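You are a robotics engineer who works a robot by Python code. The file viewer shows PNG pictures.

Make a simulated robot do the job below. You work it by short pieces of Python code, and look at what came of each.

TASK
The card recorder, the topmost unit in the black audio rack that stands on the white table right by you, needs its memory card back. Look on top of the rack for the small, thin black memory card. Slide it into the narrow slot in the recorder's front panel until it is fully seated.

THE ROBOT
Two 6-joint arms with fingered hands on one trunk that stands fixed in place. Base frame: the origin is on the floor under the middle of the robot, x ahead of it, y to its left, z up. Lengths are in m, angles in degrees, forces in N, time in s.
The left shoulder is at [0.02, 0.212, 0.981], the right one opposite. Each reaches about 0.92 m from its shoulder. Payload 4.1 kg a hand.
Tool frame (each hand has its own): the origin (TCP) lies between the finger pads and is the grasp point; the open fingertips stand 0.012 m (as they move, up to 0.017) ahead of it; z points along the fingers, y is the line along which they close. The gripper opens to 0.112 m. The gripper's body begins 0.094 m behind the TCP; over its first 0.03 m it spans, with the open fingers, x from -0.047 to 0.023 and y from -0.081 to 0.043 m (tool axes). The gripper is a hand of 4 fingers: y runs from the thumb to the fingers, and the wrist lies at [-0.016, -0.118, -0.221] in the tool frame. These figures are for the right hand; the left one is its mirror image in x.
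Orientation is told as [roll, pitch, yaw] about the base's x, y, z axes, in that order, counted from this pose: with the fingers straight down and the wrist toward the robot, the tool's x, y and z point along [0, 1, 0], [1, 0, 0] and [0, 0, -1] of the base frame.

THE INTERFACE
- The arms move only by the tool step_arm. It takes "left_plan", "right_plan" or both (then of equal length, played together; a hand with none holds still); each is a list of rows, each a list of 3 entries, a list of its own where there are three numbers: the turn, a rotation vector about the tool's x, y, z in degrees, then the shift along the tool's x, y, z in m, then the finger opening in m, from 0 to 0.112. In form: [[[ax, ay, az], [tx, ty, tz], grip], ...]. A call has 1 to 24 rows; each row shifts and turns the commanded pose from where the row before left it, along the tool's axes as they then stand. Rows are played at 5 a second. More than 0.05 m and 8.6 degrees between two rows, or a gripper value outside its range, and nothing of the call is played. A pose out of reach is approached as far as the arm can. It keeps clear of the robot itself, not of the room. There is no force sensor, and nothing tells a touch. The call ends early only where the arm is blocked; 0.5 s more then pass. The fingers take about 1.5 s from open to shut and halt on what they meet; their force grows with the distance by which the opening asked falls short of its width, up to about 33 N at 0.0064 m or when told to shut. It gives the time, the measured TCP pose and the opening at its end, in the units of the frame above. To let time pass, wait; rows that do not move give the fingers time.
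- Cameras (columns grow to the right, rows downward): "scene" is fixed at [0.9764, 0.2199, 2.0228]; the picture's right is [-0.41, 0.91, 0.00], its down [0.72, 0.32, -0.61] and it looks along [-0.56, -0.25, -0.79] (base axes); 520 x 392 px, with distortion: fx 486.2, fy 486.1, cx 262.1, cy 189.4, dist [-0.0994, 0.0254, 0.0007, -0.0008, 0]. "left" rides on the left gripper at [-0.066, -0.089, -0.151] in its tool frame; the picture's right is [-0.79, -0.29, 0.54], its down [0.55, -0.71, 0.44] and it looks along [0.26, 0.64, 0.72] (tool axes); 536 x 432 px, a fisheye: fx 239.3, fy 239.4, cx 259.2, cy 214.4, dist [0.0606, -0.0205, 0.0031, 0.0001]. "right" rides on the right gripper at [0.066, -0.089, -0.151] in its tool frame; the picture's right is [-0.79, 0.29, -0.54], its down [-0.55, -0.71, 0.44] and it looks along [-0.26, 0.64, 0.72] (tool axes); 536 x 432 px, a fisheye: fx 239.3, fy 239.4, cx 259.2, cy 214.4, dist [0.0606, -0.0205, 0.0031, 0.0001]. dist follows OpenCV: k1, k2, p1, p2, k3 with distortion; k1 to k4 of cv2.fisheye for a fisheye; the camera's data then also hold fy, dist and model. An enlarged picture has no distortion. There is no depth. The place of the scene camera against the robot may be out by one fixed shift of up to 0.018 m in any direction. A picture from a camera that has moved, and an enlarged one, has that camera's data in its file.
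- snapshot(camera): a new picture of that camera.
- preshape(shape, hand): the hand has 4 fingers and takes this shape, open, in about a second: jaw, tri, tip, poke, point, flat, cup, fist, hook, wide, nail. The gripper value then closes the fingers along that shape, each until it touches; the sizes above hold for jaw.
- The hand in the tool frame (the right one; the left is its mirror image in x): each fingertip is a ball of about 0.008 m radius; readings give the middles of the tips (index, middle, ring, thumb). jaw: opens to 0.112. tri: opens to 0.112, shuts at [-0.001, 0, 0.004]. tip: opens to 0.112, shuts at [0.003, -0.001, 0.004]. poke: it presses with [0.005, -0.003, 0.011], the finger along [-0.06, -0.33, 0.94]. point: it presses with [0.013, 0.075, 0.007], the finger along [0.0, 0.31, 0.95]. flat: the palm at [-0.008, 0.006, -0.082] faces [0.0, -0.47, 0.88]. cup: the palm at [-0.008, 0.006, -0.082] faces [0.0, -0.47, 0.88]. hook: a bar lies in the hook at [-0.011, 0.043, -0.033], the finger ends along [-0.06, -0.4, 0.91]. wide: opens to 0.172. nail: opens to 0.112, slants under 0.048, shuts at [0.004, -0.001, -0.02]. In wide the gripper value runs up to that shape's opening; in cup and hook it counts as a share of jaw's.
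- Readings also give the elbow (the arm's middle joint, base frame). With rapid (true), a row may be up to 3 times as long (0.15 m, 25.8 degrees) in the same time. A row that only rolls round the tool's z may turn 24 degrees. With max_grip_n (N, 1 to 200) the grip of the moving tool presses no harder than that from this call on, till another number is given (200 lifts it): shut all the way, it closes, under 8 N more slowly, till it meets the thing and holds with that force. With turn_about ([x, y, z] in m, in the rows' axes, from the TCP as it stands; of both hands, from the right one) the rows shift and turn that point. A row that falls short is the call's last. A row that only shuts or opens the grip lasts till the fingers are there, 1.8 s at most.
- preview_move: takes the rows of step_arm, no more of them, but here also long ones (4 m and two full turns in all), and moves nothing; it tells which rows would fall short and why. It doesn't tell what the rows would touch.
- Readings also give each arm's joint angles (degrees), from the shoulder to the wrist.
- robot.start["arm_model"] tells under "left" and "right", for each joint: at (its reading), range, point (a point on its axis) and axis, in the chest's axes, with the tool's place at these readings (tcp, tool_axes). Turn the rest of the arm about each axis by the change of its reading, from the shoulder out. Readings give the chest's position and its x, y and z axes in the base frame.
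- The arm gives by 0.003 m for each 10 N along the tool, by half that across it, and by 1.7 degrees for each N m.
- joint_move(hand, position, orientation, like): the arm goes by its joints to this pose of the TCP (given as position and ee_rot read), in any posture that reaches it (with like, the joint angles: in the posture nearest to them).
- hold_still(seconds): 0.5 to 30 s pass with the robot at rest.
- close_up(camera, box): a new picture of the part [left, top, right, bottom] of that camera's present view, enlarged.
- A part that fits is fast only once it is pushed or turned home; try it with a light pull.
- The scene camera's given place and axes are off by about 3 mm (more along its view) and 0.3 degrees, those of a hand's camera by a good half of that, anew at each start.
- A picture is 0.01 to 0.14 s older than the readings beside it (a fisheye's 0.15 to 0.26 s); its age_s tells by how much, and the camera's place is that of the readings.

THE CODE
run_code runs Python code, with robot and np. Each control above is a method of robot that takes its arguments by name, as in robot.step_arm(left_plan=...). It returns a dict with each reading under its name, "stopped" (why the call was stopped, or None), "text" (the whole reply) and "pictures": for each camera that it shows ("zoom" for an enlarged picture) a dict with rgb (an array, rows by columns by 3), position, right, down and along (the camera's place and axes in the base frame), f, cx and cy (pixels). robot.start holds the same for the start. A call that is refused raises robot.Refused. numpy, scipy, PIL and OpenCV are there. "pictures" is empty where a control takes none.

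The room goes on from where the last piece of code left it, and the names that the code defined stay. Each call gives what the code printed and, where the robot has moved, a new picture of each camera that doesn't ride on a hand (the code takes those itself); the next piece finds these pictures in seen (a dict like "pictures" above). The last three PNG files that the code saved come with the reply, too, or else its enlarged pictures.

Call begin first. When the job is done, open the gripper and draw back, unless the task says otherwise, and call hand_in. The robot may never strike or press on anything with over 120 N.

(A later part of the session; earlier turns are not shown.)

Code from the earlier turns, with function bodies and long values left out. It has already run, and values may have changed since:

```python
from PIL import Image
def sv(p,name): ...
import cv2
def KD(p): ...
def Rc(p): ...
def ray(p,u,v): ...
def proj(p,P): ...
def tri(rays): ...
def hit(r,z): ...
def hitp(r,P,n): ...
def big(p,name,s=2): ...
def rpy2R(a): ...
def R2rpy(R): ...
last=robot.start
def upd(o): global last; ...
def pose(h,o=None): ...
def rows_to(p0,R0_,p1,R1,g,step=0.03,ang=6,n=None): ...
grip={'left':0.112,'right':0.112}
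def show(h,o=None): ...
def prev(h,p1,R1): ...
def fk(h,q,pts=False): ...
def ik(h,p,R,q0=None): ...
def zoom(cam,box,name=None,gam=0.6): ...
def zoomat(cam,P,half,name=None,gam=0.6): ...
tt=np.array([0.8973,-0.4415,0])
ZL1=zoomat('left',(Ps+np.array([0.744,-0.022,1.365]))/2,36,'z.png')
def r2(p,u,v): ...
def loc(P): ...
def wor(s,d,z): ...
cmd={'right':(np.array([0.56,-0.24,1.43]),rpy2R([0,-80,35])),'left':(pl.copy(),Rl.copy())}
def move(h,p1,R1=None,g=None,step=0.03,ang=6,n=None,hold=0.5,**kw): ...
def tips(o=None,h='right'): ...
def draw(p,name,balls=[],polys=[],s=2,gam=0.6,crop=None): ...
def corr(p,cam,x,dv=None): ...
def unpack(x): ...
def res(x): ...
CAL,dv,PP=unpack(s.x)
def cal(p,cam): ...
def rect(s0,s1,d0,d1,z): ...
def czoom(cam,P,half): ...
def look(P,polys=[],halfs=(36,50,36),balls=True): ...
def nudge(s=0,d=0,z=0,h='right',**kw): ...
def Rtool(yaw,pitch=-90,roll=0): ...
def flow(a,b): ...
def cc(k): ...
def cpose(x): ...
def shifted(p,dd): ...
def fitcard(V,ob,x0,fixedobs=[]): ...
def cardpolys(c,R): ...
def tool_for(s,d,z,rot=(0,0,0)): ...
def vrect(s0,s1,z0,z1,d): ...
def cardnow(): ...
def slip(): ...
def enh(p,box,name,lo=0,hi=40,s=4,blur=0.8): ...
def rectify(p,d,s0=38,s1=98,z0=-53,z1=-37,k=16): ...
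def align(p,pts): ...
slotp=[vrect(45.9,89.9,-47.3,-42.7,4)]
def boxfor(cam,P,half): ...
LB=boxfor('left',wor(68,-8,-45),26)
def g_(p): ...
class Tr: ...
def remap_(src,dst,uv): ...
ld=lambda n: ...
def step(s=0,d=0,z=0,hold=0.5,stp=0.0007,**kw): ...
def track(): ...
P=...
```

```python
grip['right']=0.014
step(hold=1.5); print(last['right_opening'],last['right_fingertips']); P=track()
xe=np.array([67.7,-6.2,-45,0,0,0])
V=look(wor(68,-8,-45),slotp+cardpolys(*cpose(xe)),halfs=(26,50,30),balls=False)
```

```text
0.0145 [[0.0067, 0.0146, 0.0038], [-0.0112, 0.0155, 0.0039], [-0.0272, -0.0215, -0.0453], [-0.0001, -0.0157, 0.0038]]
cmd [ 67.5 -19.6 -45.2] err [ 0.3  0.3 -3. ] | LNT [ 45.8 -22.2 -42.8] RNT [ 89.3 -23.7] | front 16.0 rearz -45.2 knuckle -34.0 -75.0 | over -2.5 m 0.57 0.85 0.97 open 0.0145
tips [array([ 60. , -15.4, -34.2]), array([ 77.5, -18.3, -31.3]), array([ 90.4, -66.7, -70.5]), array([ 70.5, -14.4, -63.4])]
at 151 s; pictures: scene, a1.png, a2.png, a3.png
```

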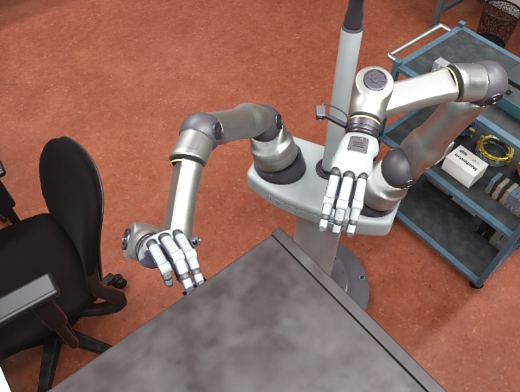

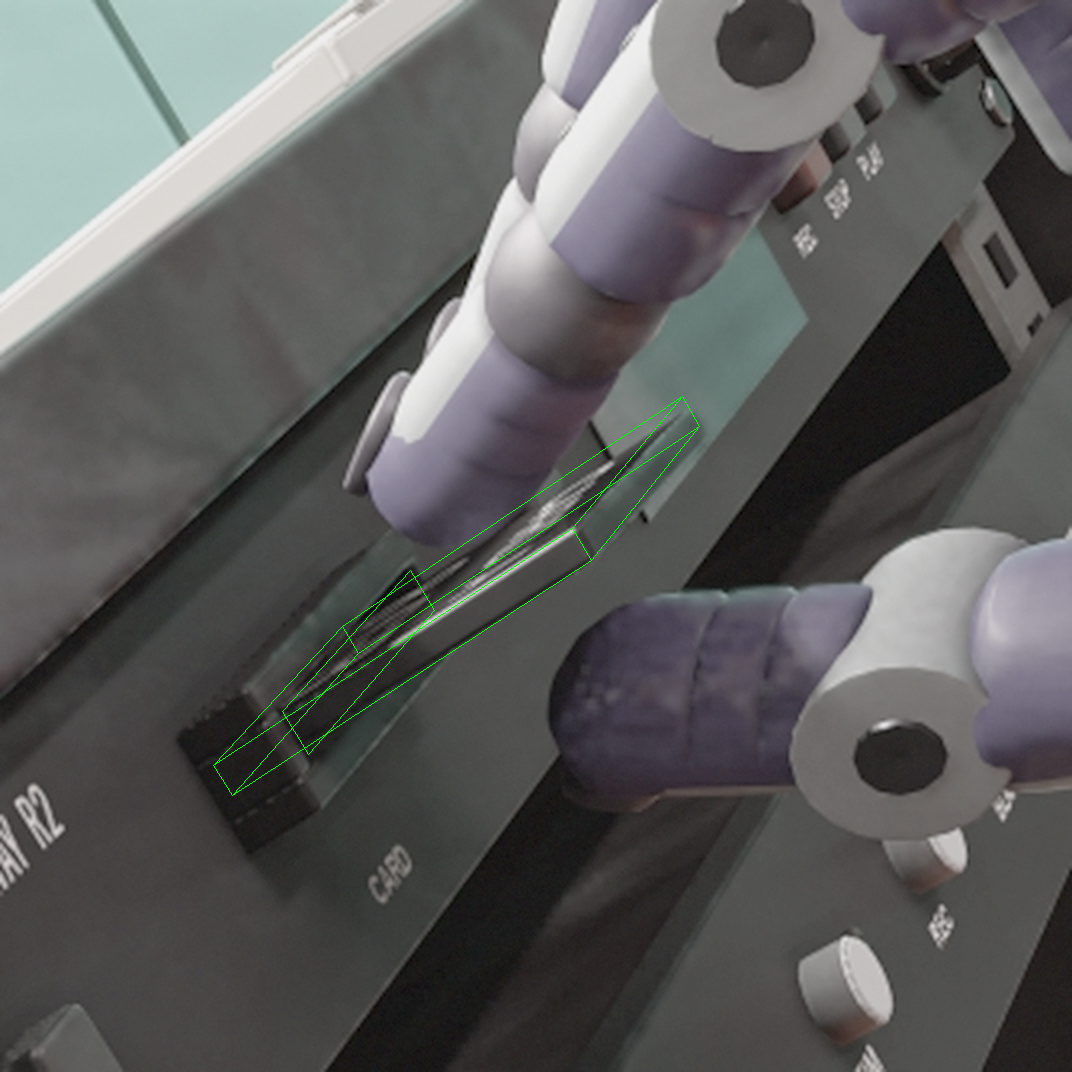

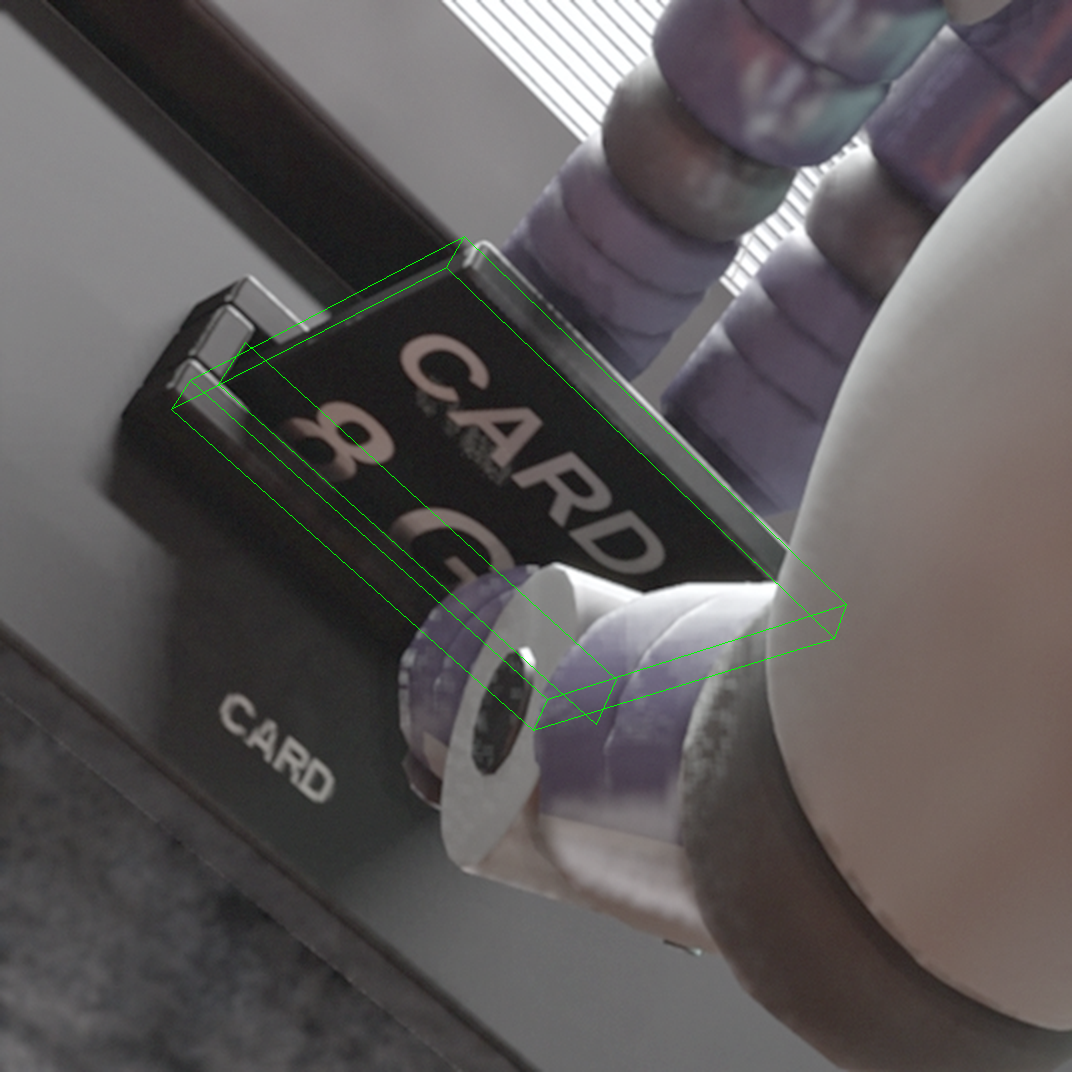

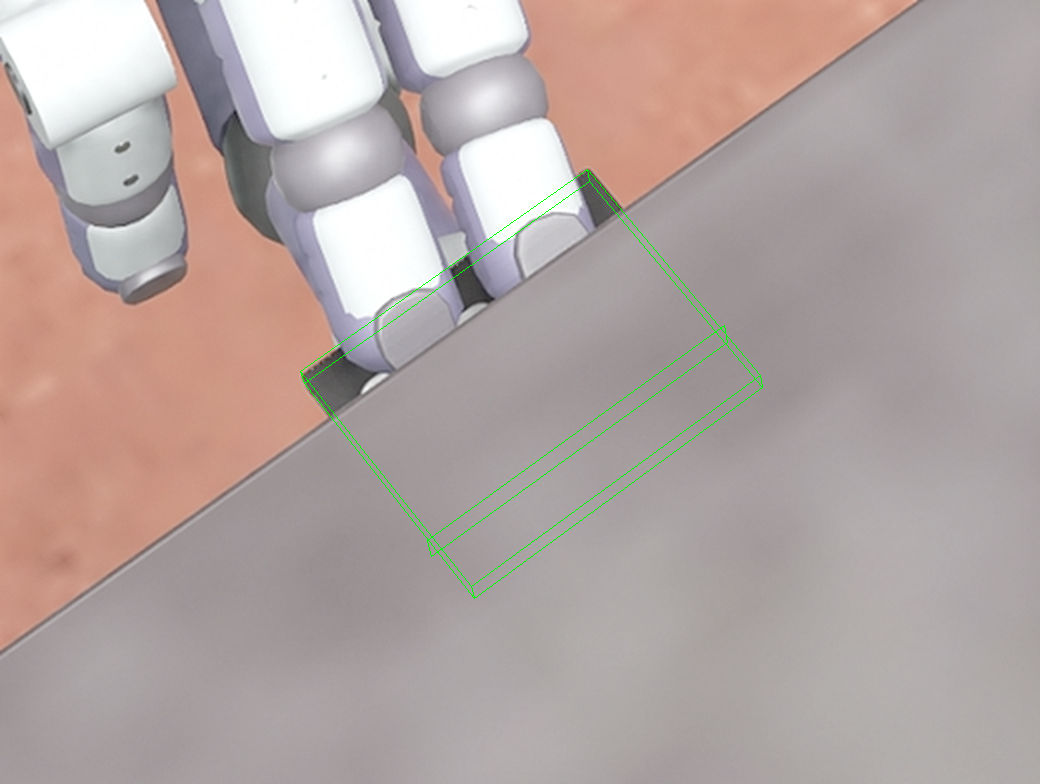

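```python
step(z=1.5,hold=0)
step(d=-20,stp=0.003,hold=0)
step(d=-45,stp=0.01,hold=2.0)
V=look(wor(68,-8,-45),[],halfs=(30,55,30),balls=False)
```

```text
tips [array([ 59.3, -79.6, -29.9]), array([ 76.8, -82.5, -27. ]), array([  89.6, -130.9,  -66.2]), array([ 69.8, -78.6, -59.1])]
at 157 s; pictures: scene, a1.png, a2.png, a3.png
```

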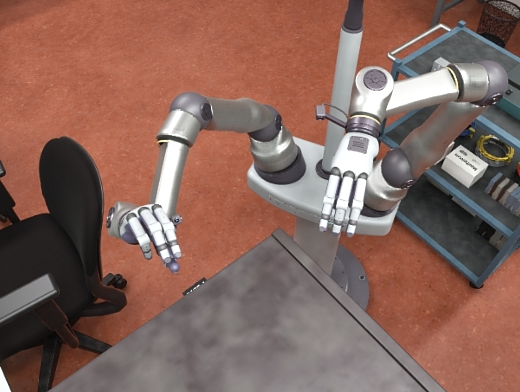

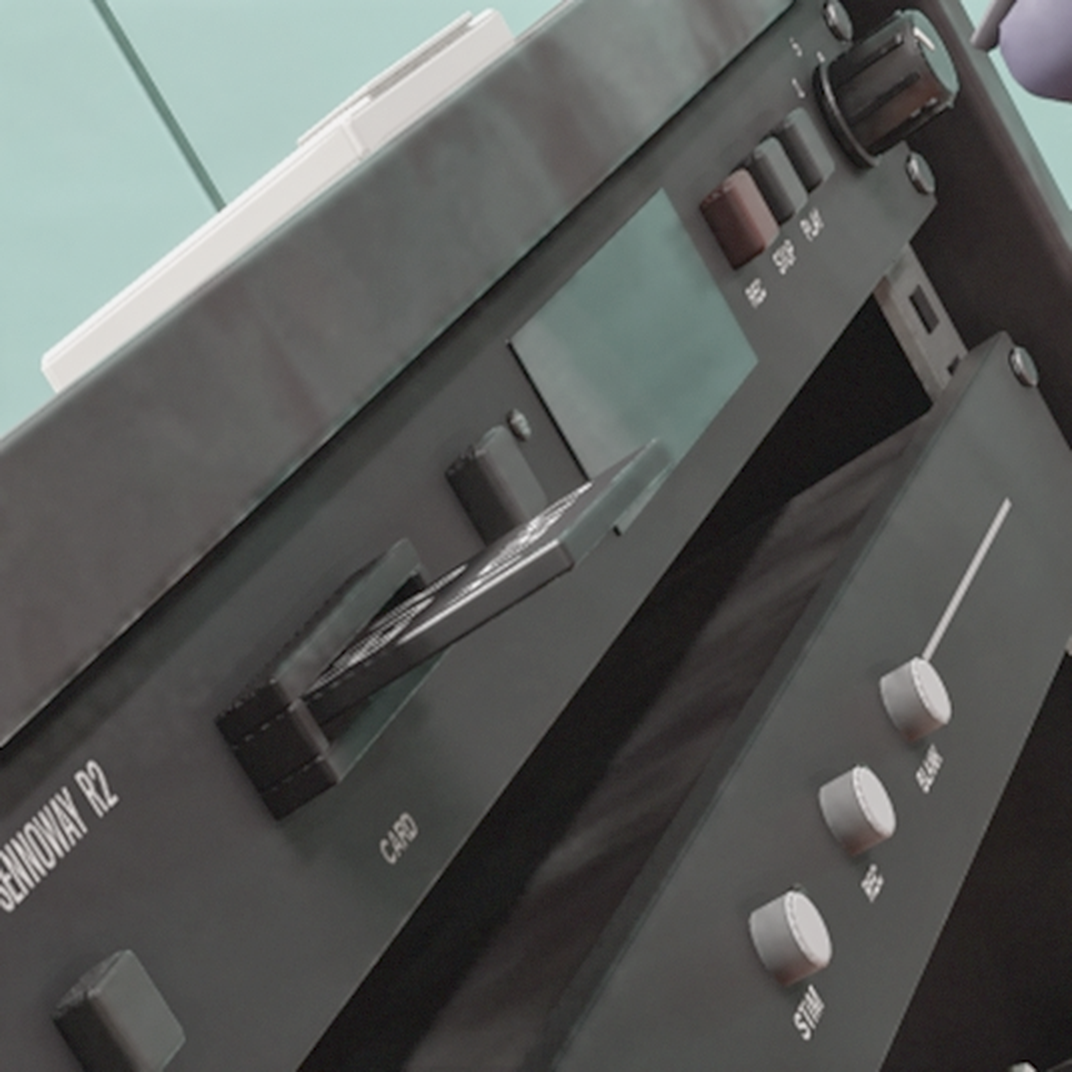

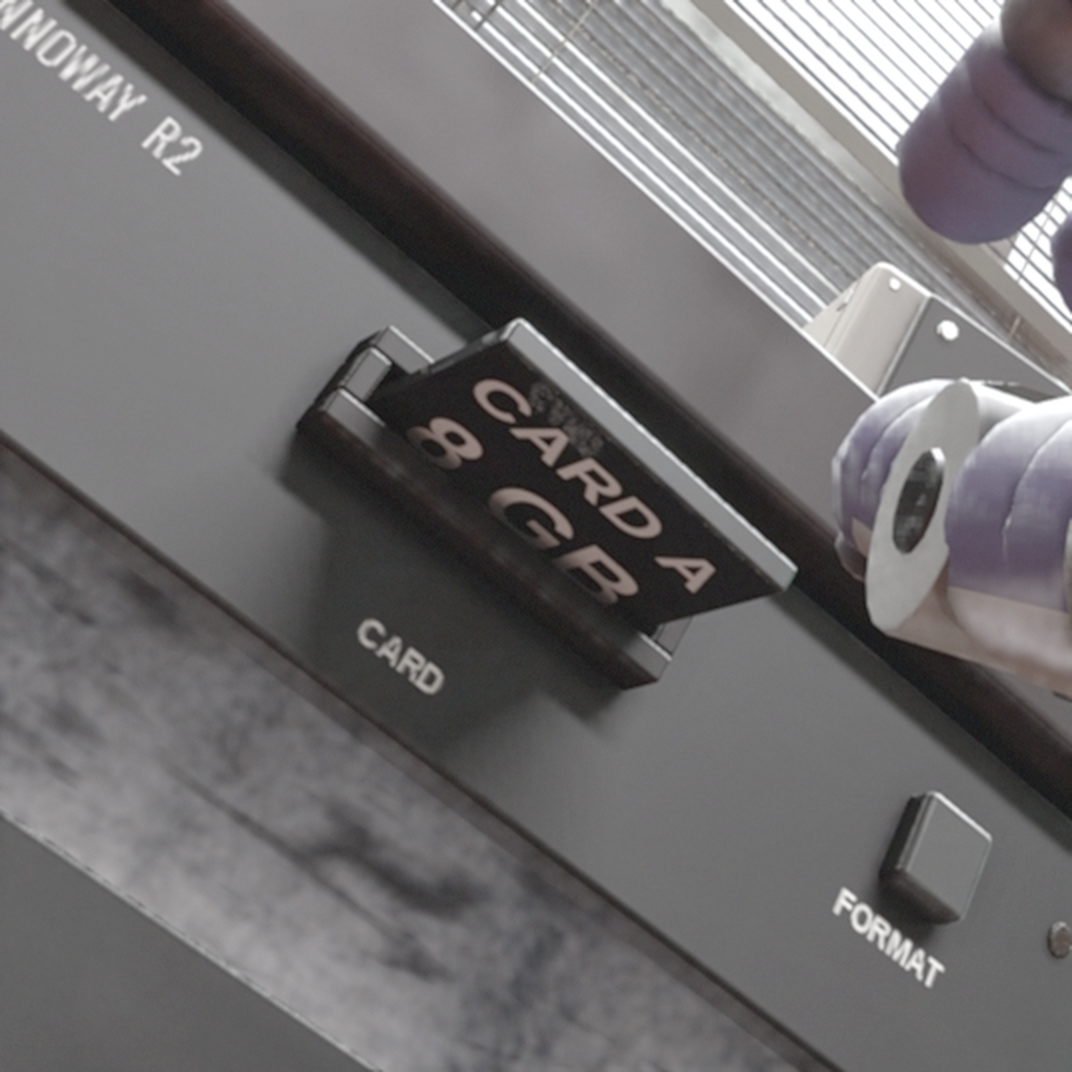

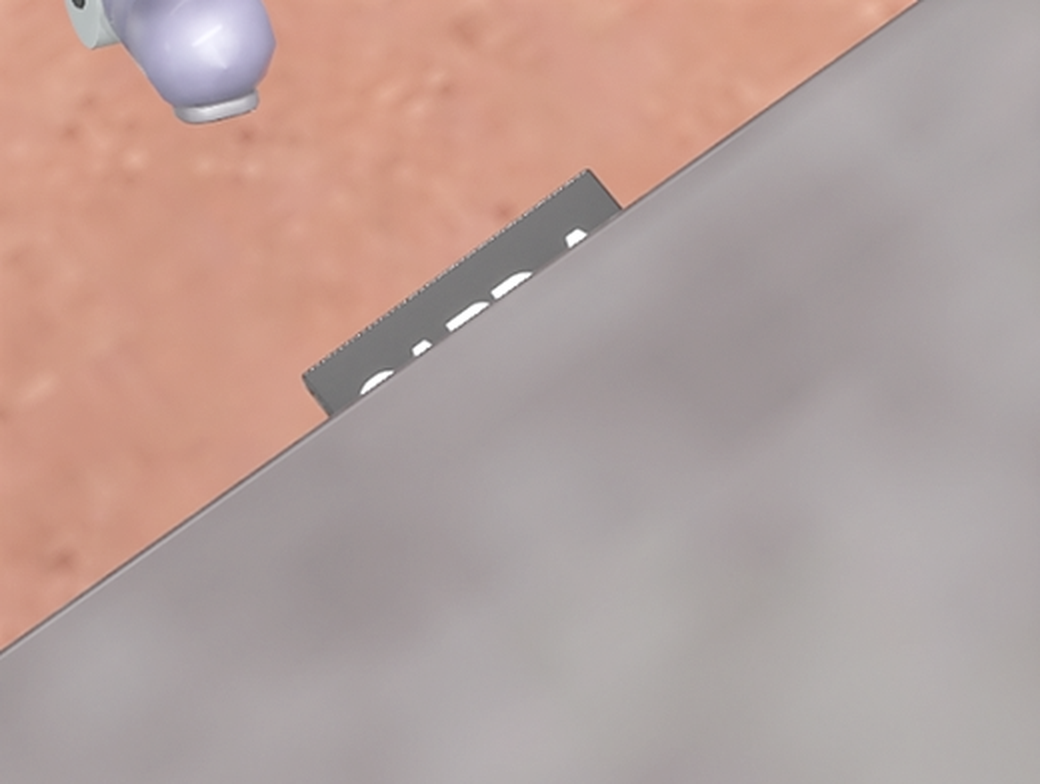

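```python
x=fitcard(V,[(2,'LNT',588,168),(2,'RNT',301,376),(0,'LNT',560,539),(0,'LNB',574,566),(0,'RNT',658,437),(1,'LNT',521,318),(1,'LNB',509,339),(1,'RNT',799,569),(1,'RNB',788,589)],[68,-6,-45,0,0,0],
 [(PP['bTL'],392,325),(PP['bBR'],659,681),(PP['bBL'],323,409),(PP['led'],1060,939)])
c,Rcard=cpose(x)
for k in ['LNT','RNT','LFT','RFT']: print(k,loc(c+Rcard@cc(k)).round(1))
q=cal(ZL1,'left')
a=cv2.GaussianBlur(q['rgb'].astype(np.float32),(0,0),0.6); q2=dict(q); q2['rgb']=(np.clip(a/60,0,1)*255).astype(np.uint8)
draw(q2,'a1.png',[],[vrect(45.9,89.9,-47.3,-42.7,12),vrect(41.9,93.8,-51.3,-38.6,12)],s=8,gam=0.7,crop=(1450,2800,2450,3850))
for px in [(386,869),(434,946)]: print('bezel foot',loc(hitp(r2(q,*px),wor(41.9,0,0),tt)).round(1))
Va=czoom('scene',wor(68,-8,-45),30); La=zoom('left',LB)
upd(robot.hold_still(seconds=10))
Vb=czoom('scene',wor(68,-8,-45),30); Lb=zoom('left',LB)
print('creep px scene',np.abs(flow(Va,Vb)[:,2:]).max(0),'left',np.abs(flow(La,Lb)[:,2:]).max(0))
```

```text
card [ 67.77  -6.56 -47.09  -4.93   1.68   0.13  -1.68   0.88  -0.02] rms 0.72 max 1.68
LNT [ 46.5 -24.5 -43.3]
RNT [ 89.3 -24.4 -44.6]
LFT [ 46.4  11.6 -46.4]
RFT [ 89.1  11.6 -47.7]
bezel foot [ 41.9  11.8 -38.9]
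bezel foot [ 41.9  11.8 -51.1]
creep px scene [0.1 0.1] left [2.8 5.6]
at 167 s; pictures: scene, a1.png
```

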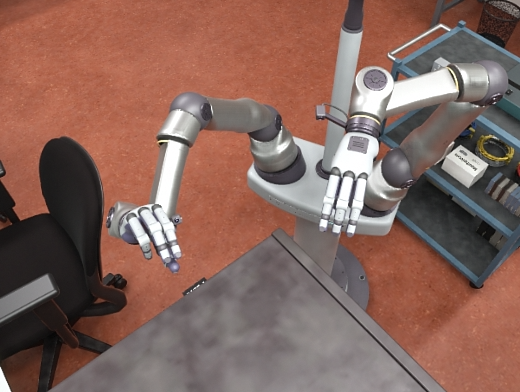

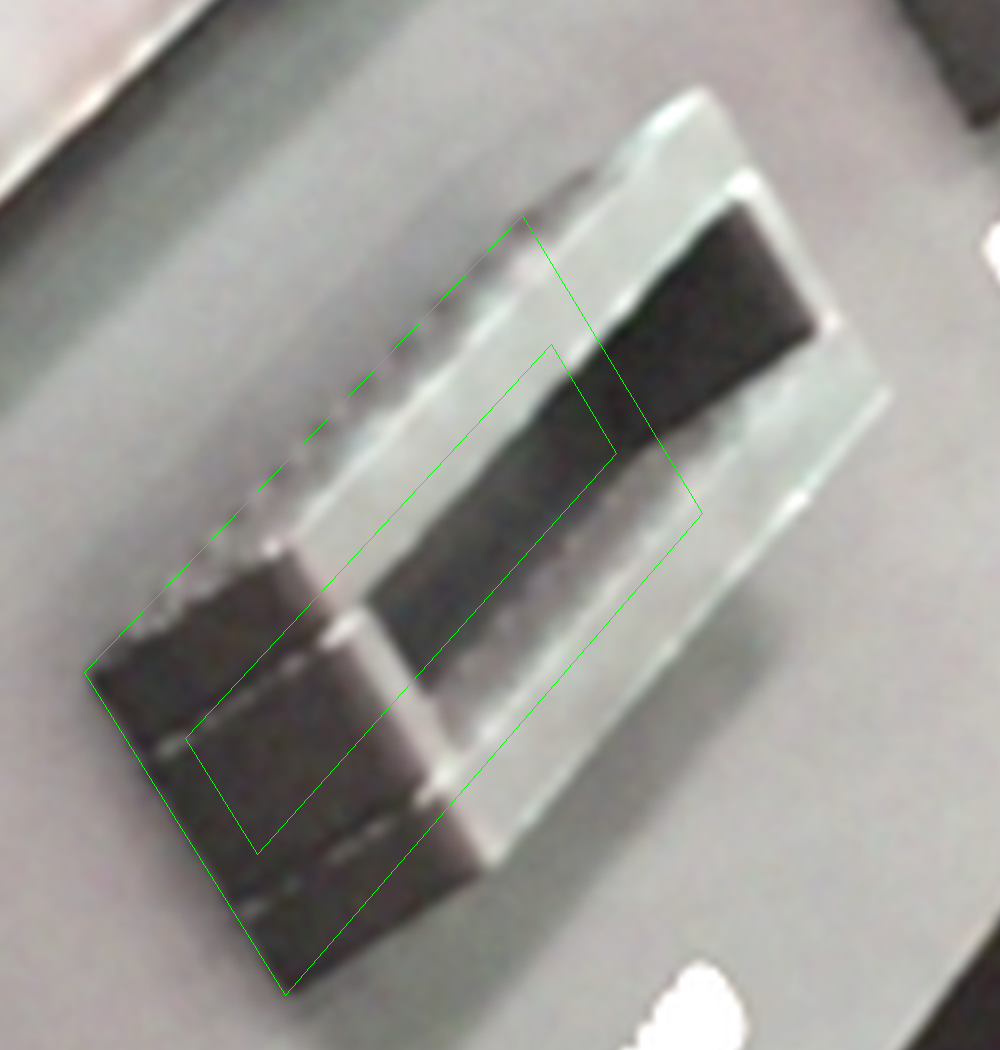

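```python
f=flow(La,Lb); print(f[np.abs(f[:,2:]).max(1)>0.4]); print(len(f),np.median(np.abs(f[:,2:]),0))
move('right',wor(55,-150,-20),Rtool(45,-85),step=0.02)
o=upd(robot.preshape(shape='jaw',hand='right')); grip['right']=0.112
move('right',cmd['right'][0],g=0.112,hold=1.0)
Lc=zoom('left',LB)
f=flow(La,Lc); m=(f[:,0]>150)&(f[:,0]<360)&(f[:,1]>180)&(f[:,1]<380); print('card region',f[m])
d=np.hstack([La['rgb'],Lc['rgb']]); Image.fromarray((255*(d/255.)**0.6).astype(np.uint8)).save('a1.png')
```

```text
[[534.  258.   -2.8   5.6]]
40 [0.1 0.1]
t 169.1 right [0.6364, -0.1297, 1.3428] [-2.9, -85.0, 48.0] open 0.0145 J [-5.2, 22.4, 0.0, 94.6, -51.0, -62.8, 31.5] elbow [0.196, -0.3104, 1.2969] stopped None
  loc [  54.8 -151.   -21.1] err mm (s,d,z) [-0.2 -1.  -1.1] deg [-0.17 -0.18  0.11]
t 171.6 right [0.6364, -0.1297, 1.3427] [-2.9, -85.0, 48.0] open 0.1117 J [-5.2, 22.4, 0.0, 94.6, -51.0, -62.8, 31.5] elbow [0.196, -0.3104, 1.2969] stopped None
  loc [  54.8 -151.   -21.2] err mm (s,d,z) [-0.2 -1.  -1.2] deg [-0.17 -0.18  0.11]
card region [[288.  254.    0.1   0.1]
 [244.  273.   -0.1   0.1]
 [215.  288.    0.1   0. ]
 [308.  221.    0.1   0.1]
 [272.  247.   -0.    0.1]
 [266.  255.   -0.2   0.1]
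 [238.  281.   -0.2   0.2]
 [271.  190.    0.1  -0. ]
 [196.  313.   -0.    0.1]
 [167.  325.    0.1   0.1]]
at 172 s; pictures: scene, a1.png
```

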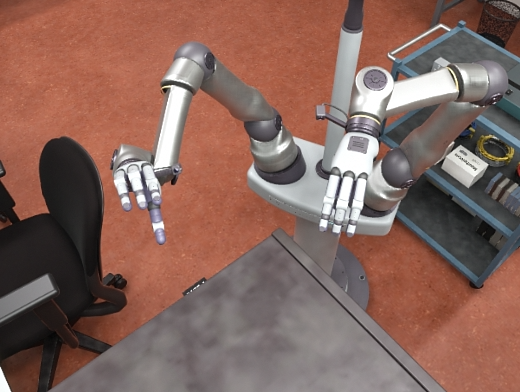

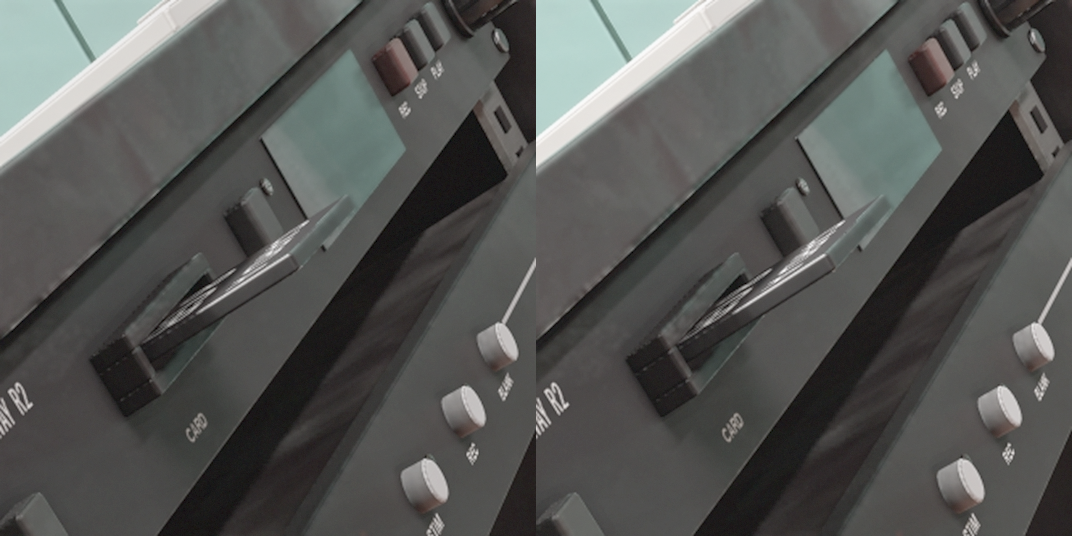

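```python
move('left',np.array([0.40,0.19,1.25]),rpy2R([0,-20,5]),step=0.02)
move('right',np.array([0.60,-0.19,1.29]),rpy2R([0,-70,40]),step=0.02)
Rf=robot.snapshot(camera='right')['pictures']['right']; big(Rf,'a1.png')
zoomat('right',wor(70,0,-45),60,'a2.png')
```

```text
t 173.6 left [0.4005, 0.191, 1.2503] [0.1, -19.9, 4.8] open 0.1117 J [-47.6, -11.5, 0.0, 113.5, -63.3, 62.1, 65.4] elbow [-0.0079, 0.3654, 1.3205] stopped None
  loc [-298.5   32.6 -113.6] err mm (s,d,z) [0.  1.1 0.3] deg [ 0.09  0.11 -0.17]
t 175.6 right [0.5993, -0.19, 1.2879] [-0.4, -69.8, 40.4] open 0.1117 J [2.7, 11.6, 0.0, 106.0, -62.1, -53.7, 36.3] elbow [0.1296, -0.3422, 1.3133] stopped None
  loc [  48.1 -221.5  -76. ] err mm (s,d,z) [-0.6 -0.3 -2.1] deg [-0.23  0.06  0.02]
at 176 s; pictures: scene, a1.png, a2.png
```

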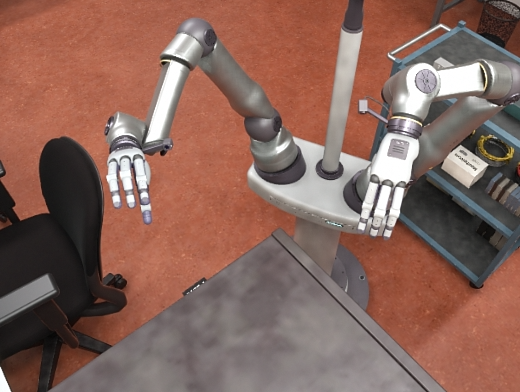

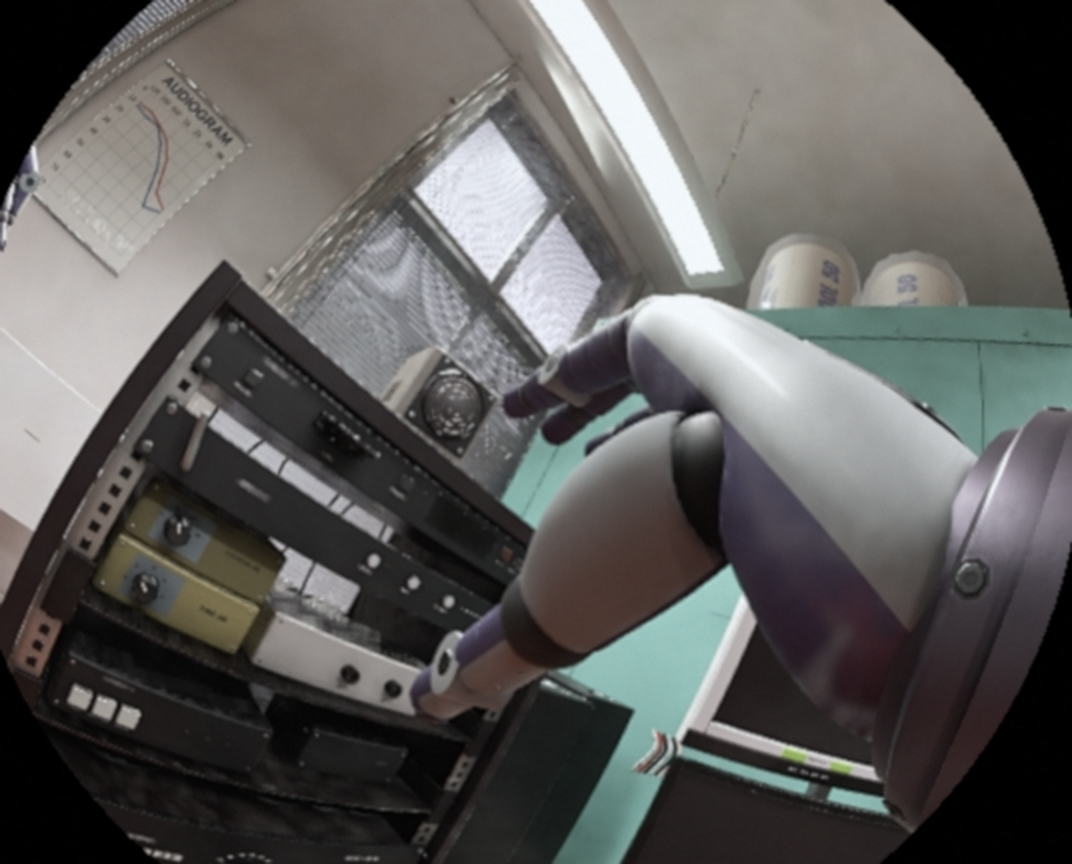

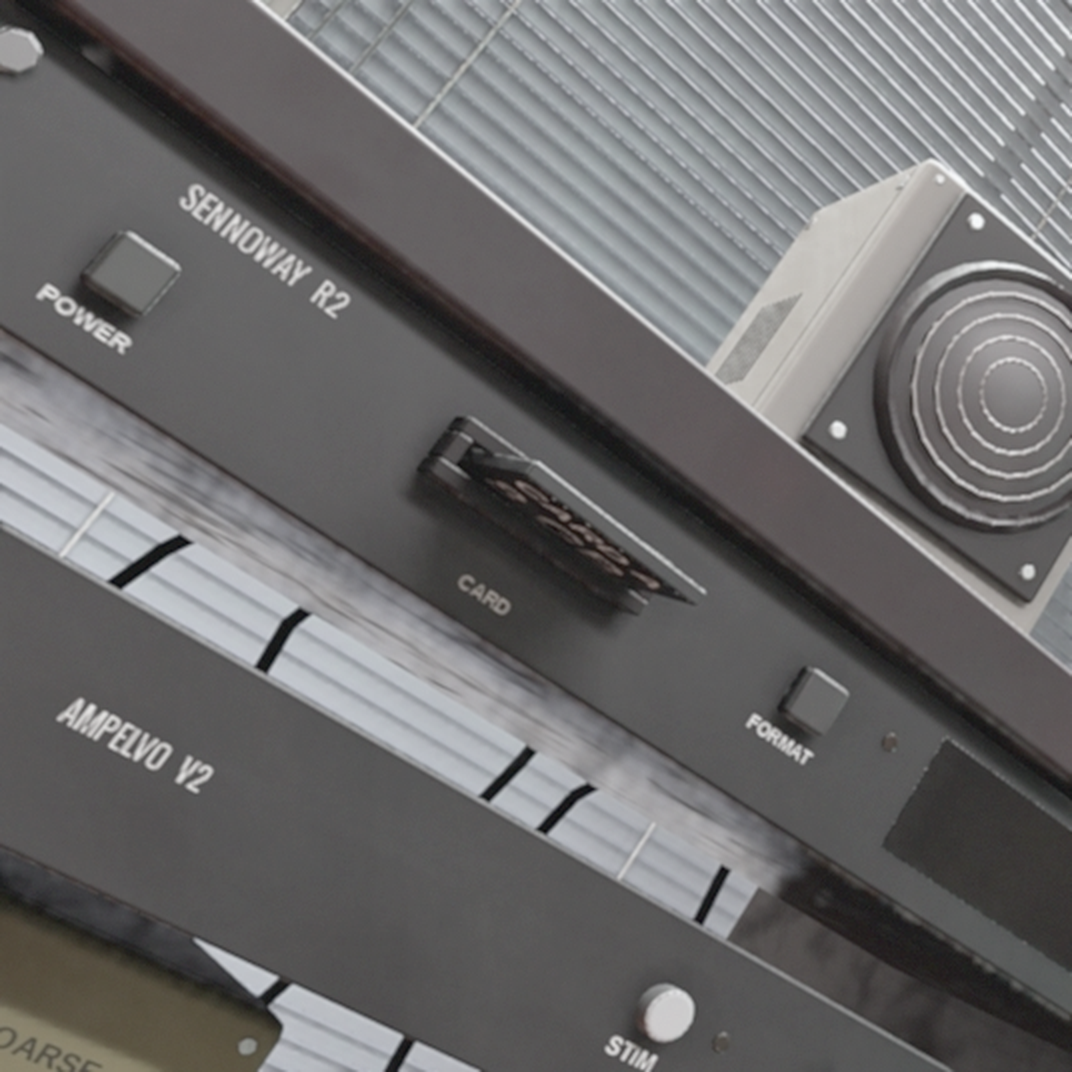

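Request:
hand_in()

```text
Handed in.
```

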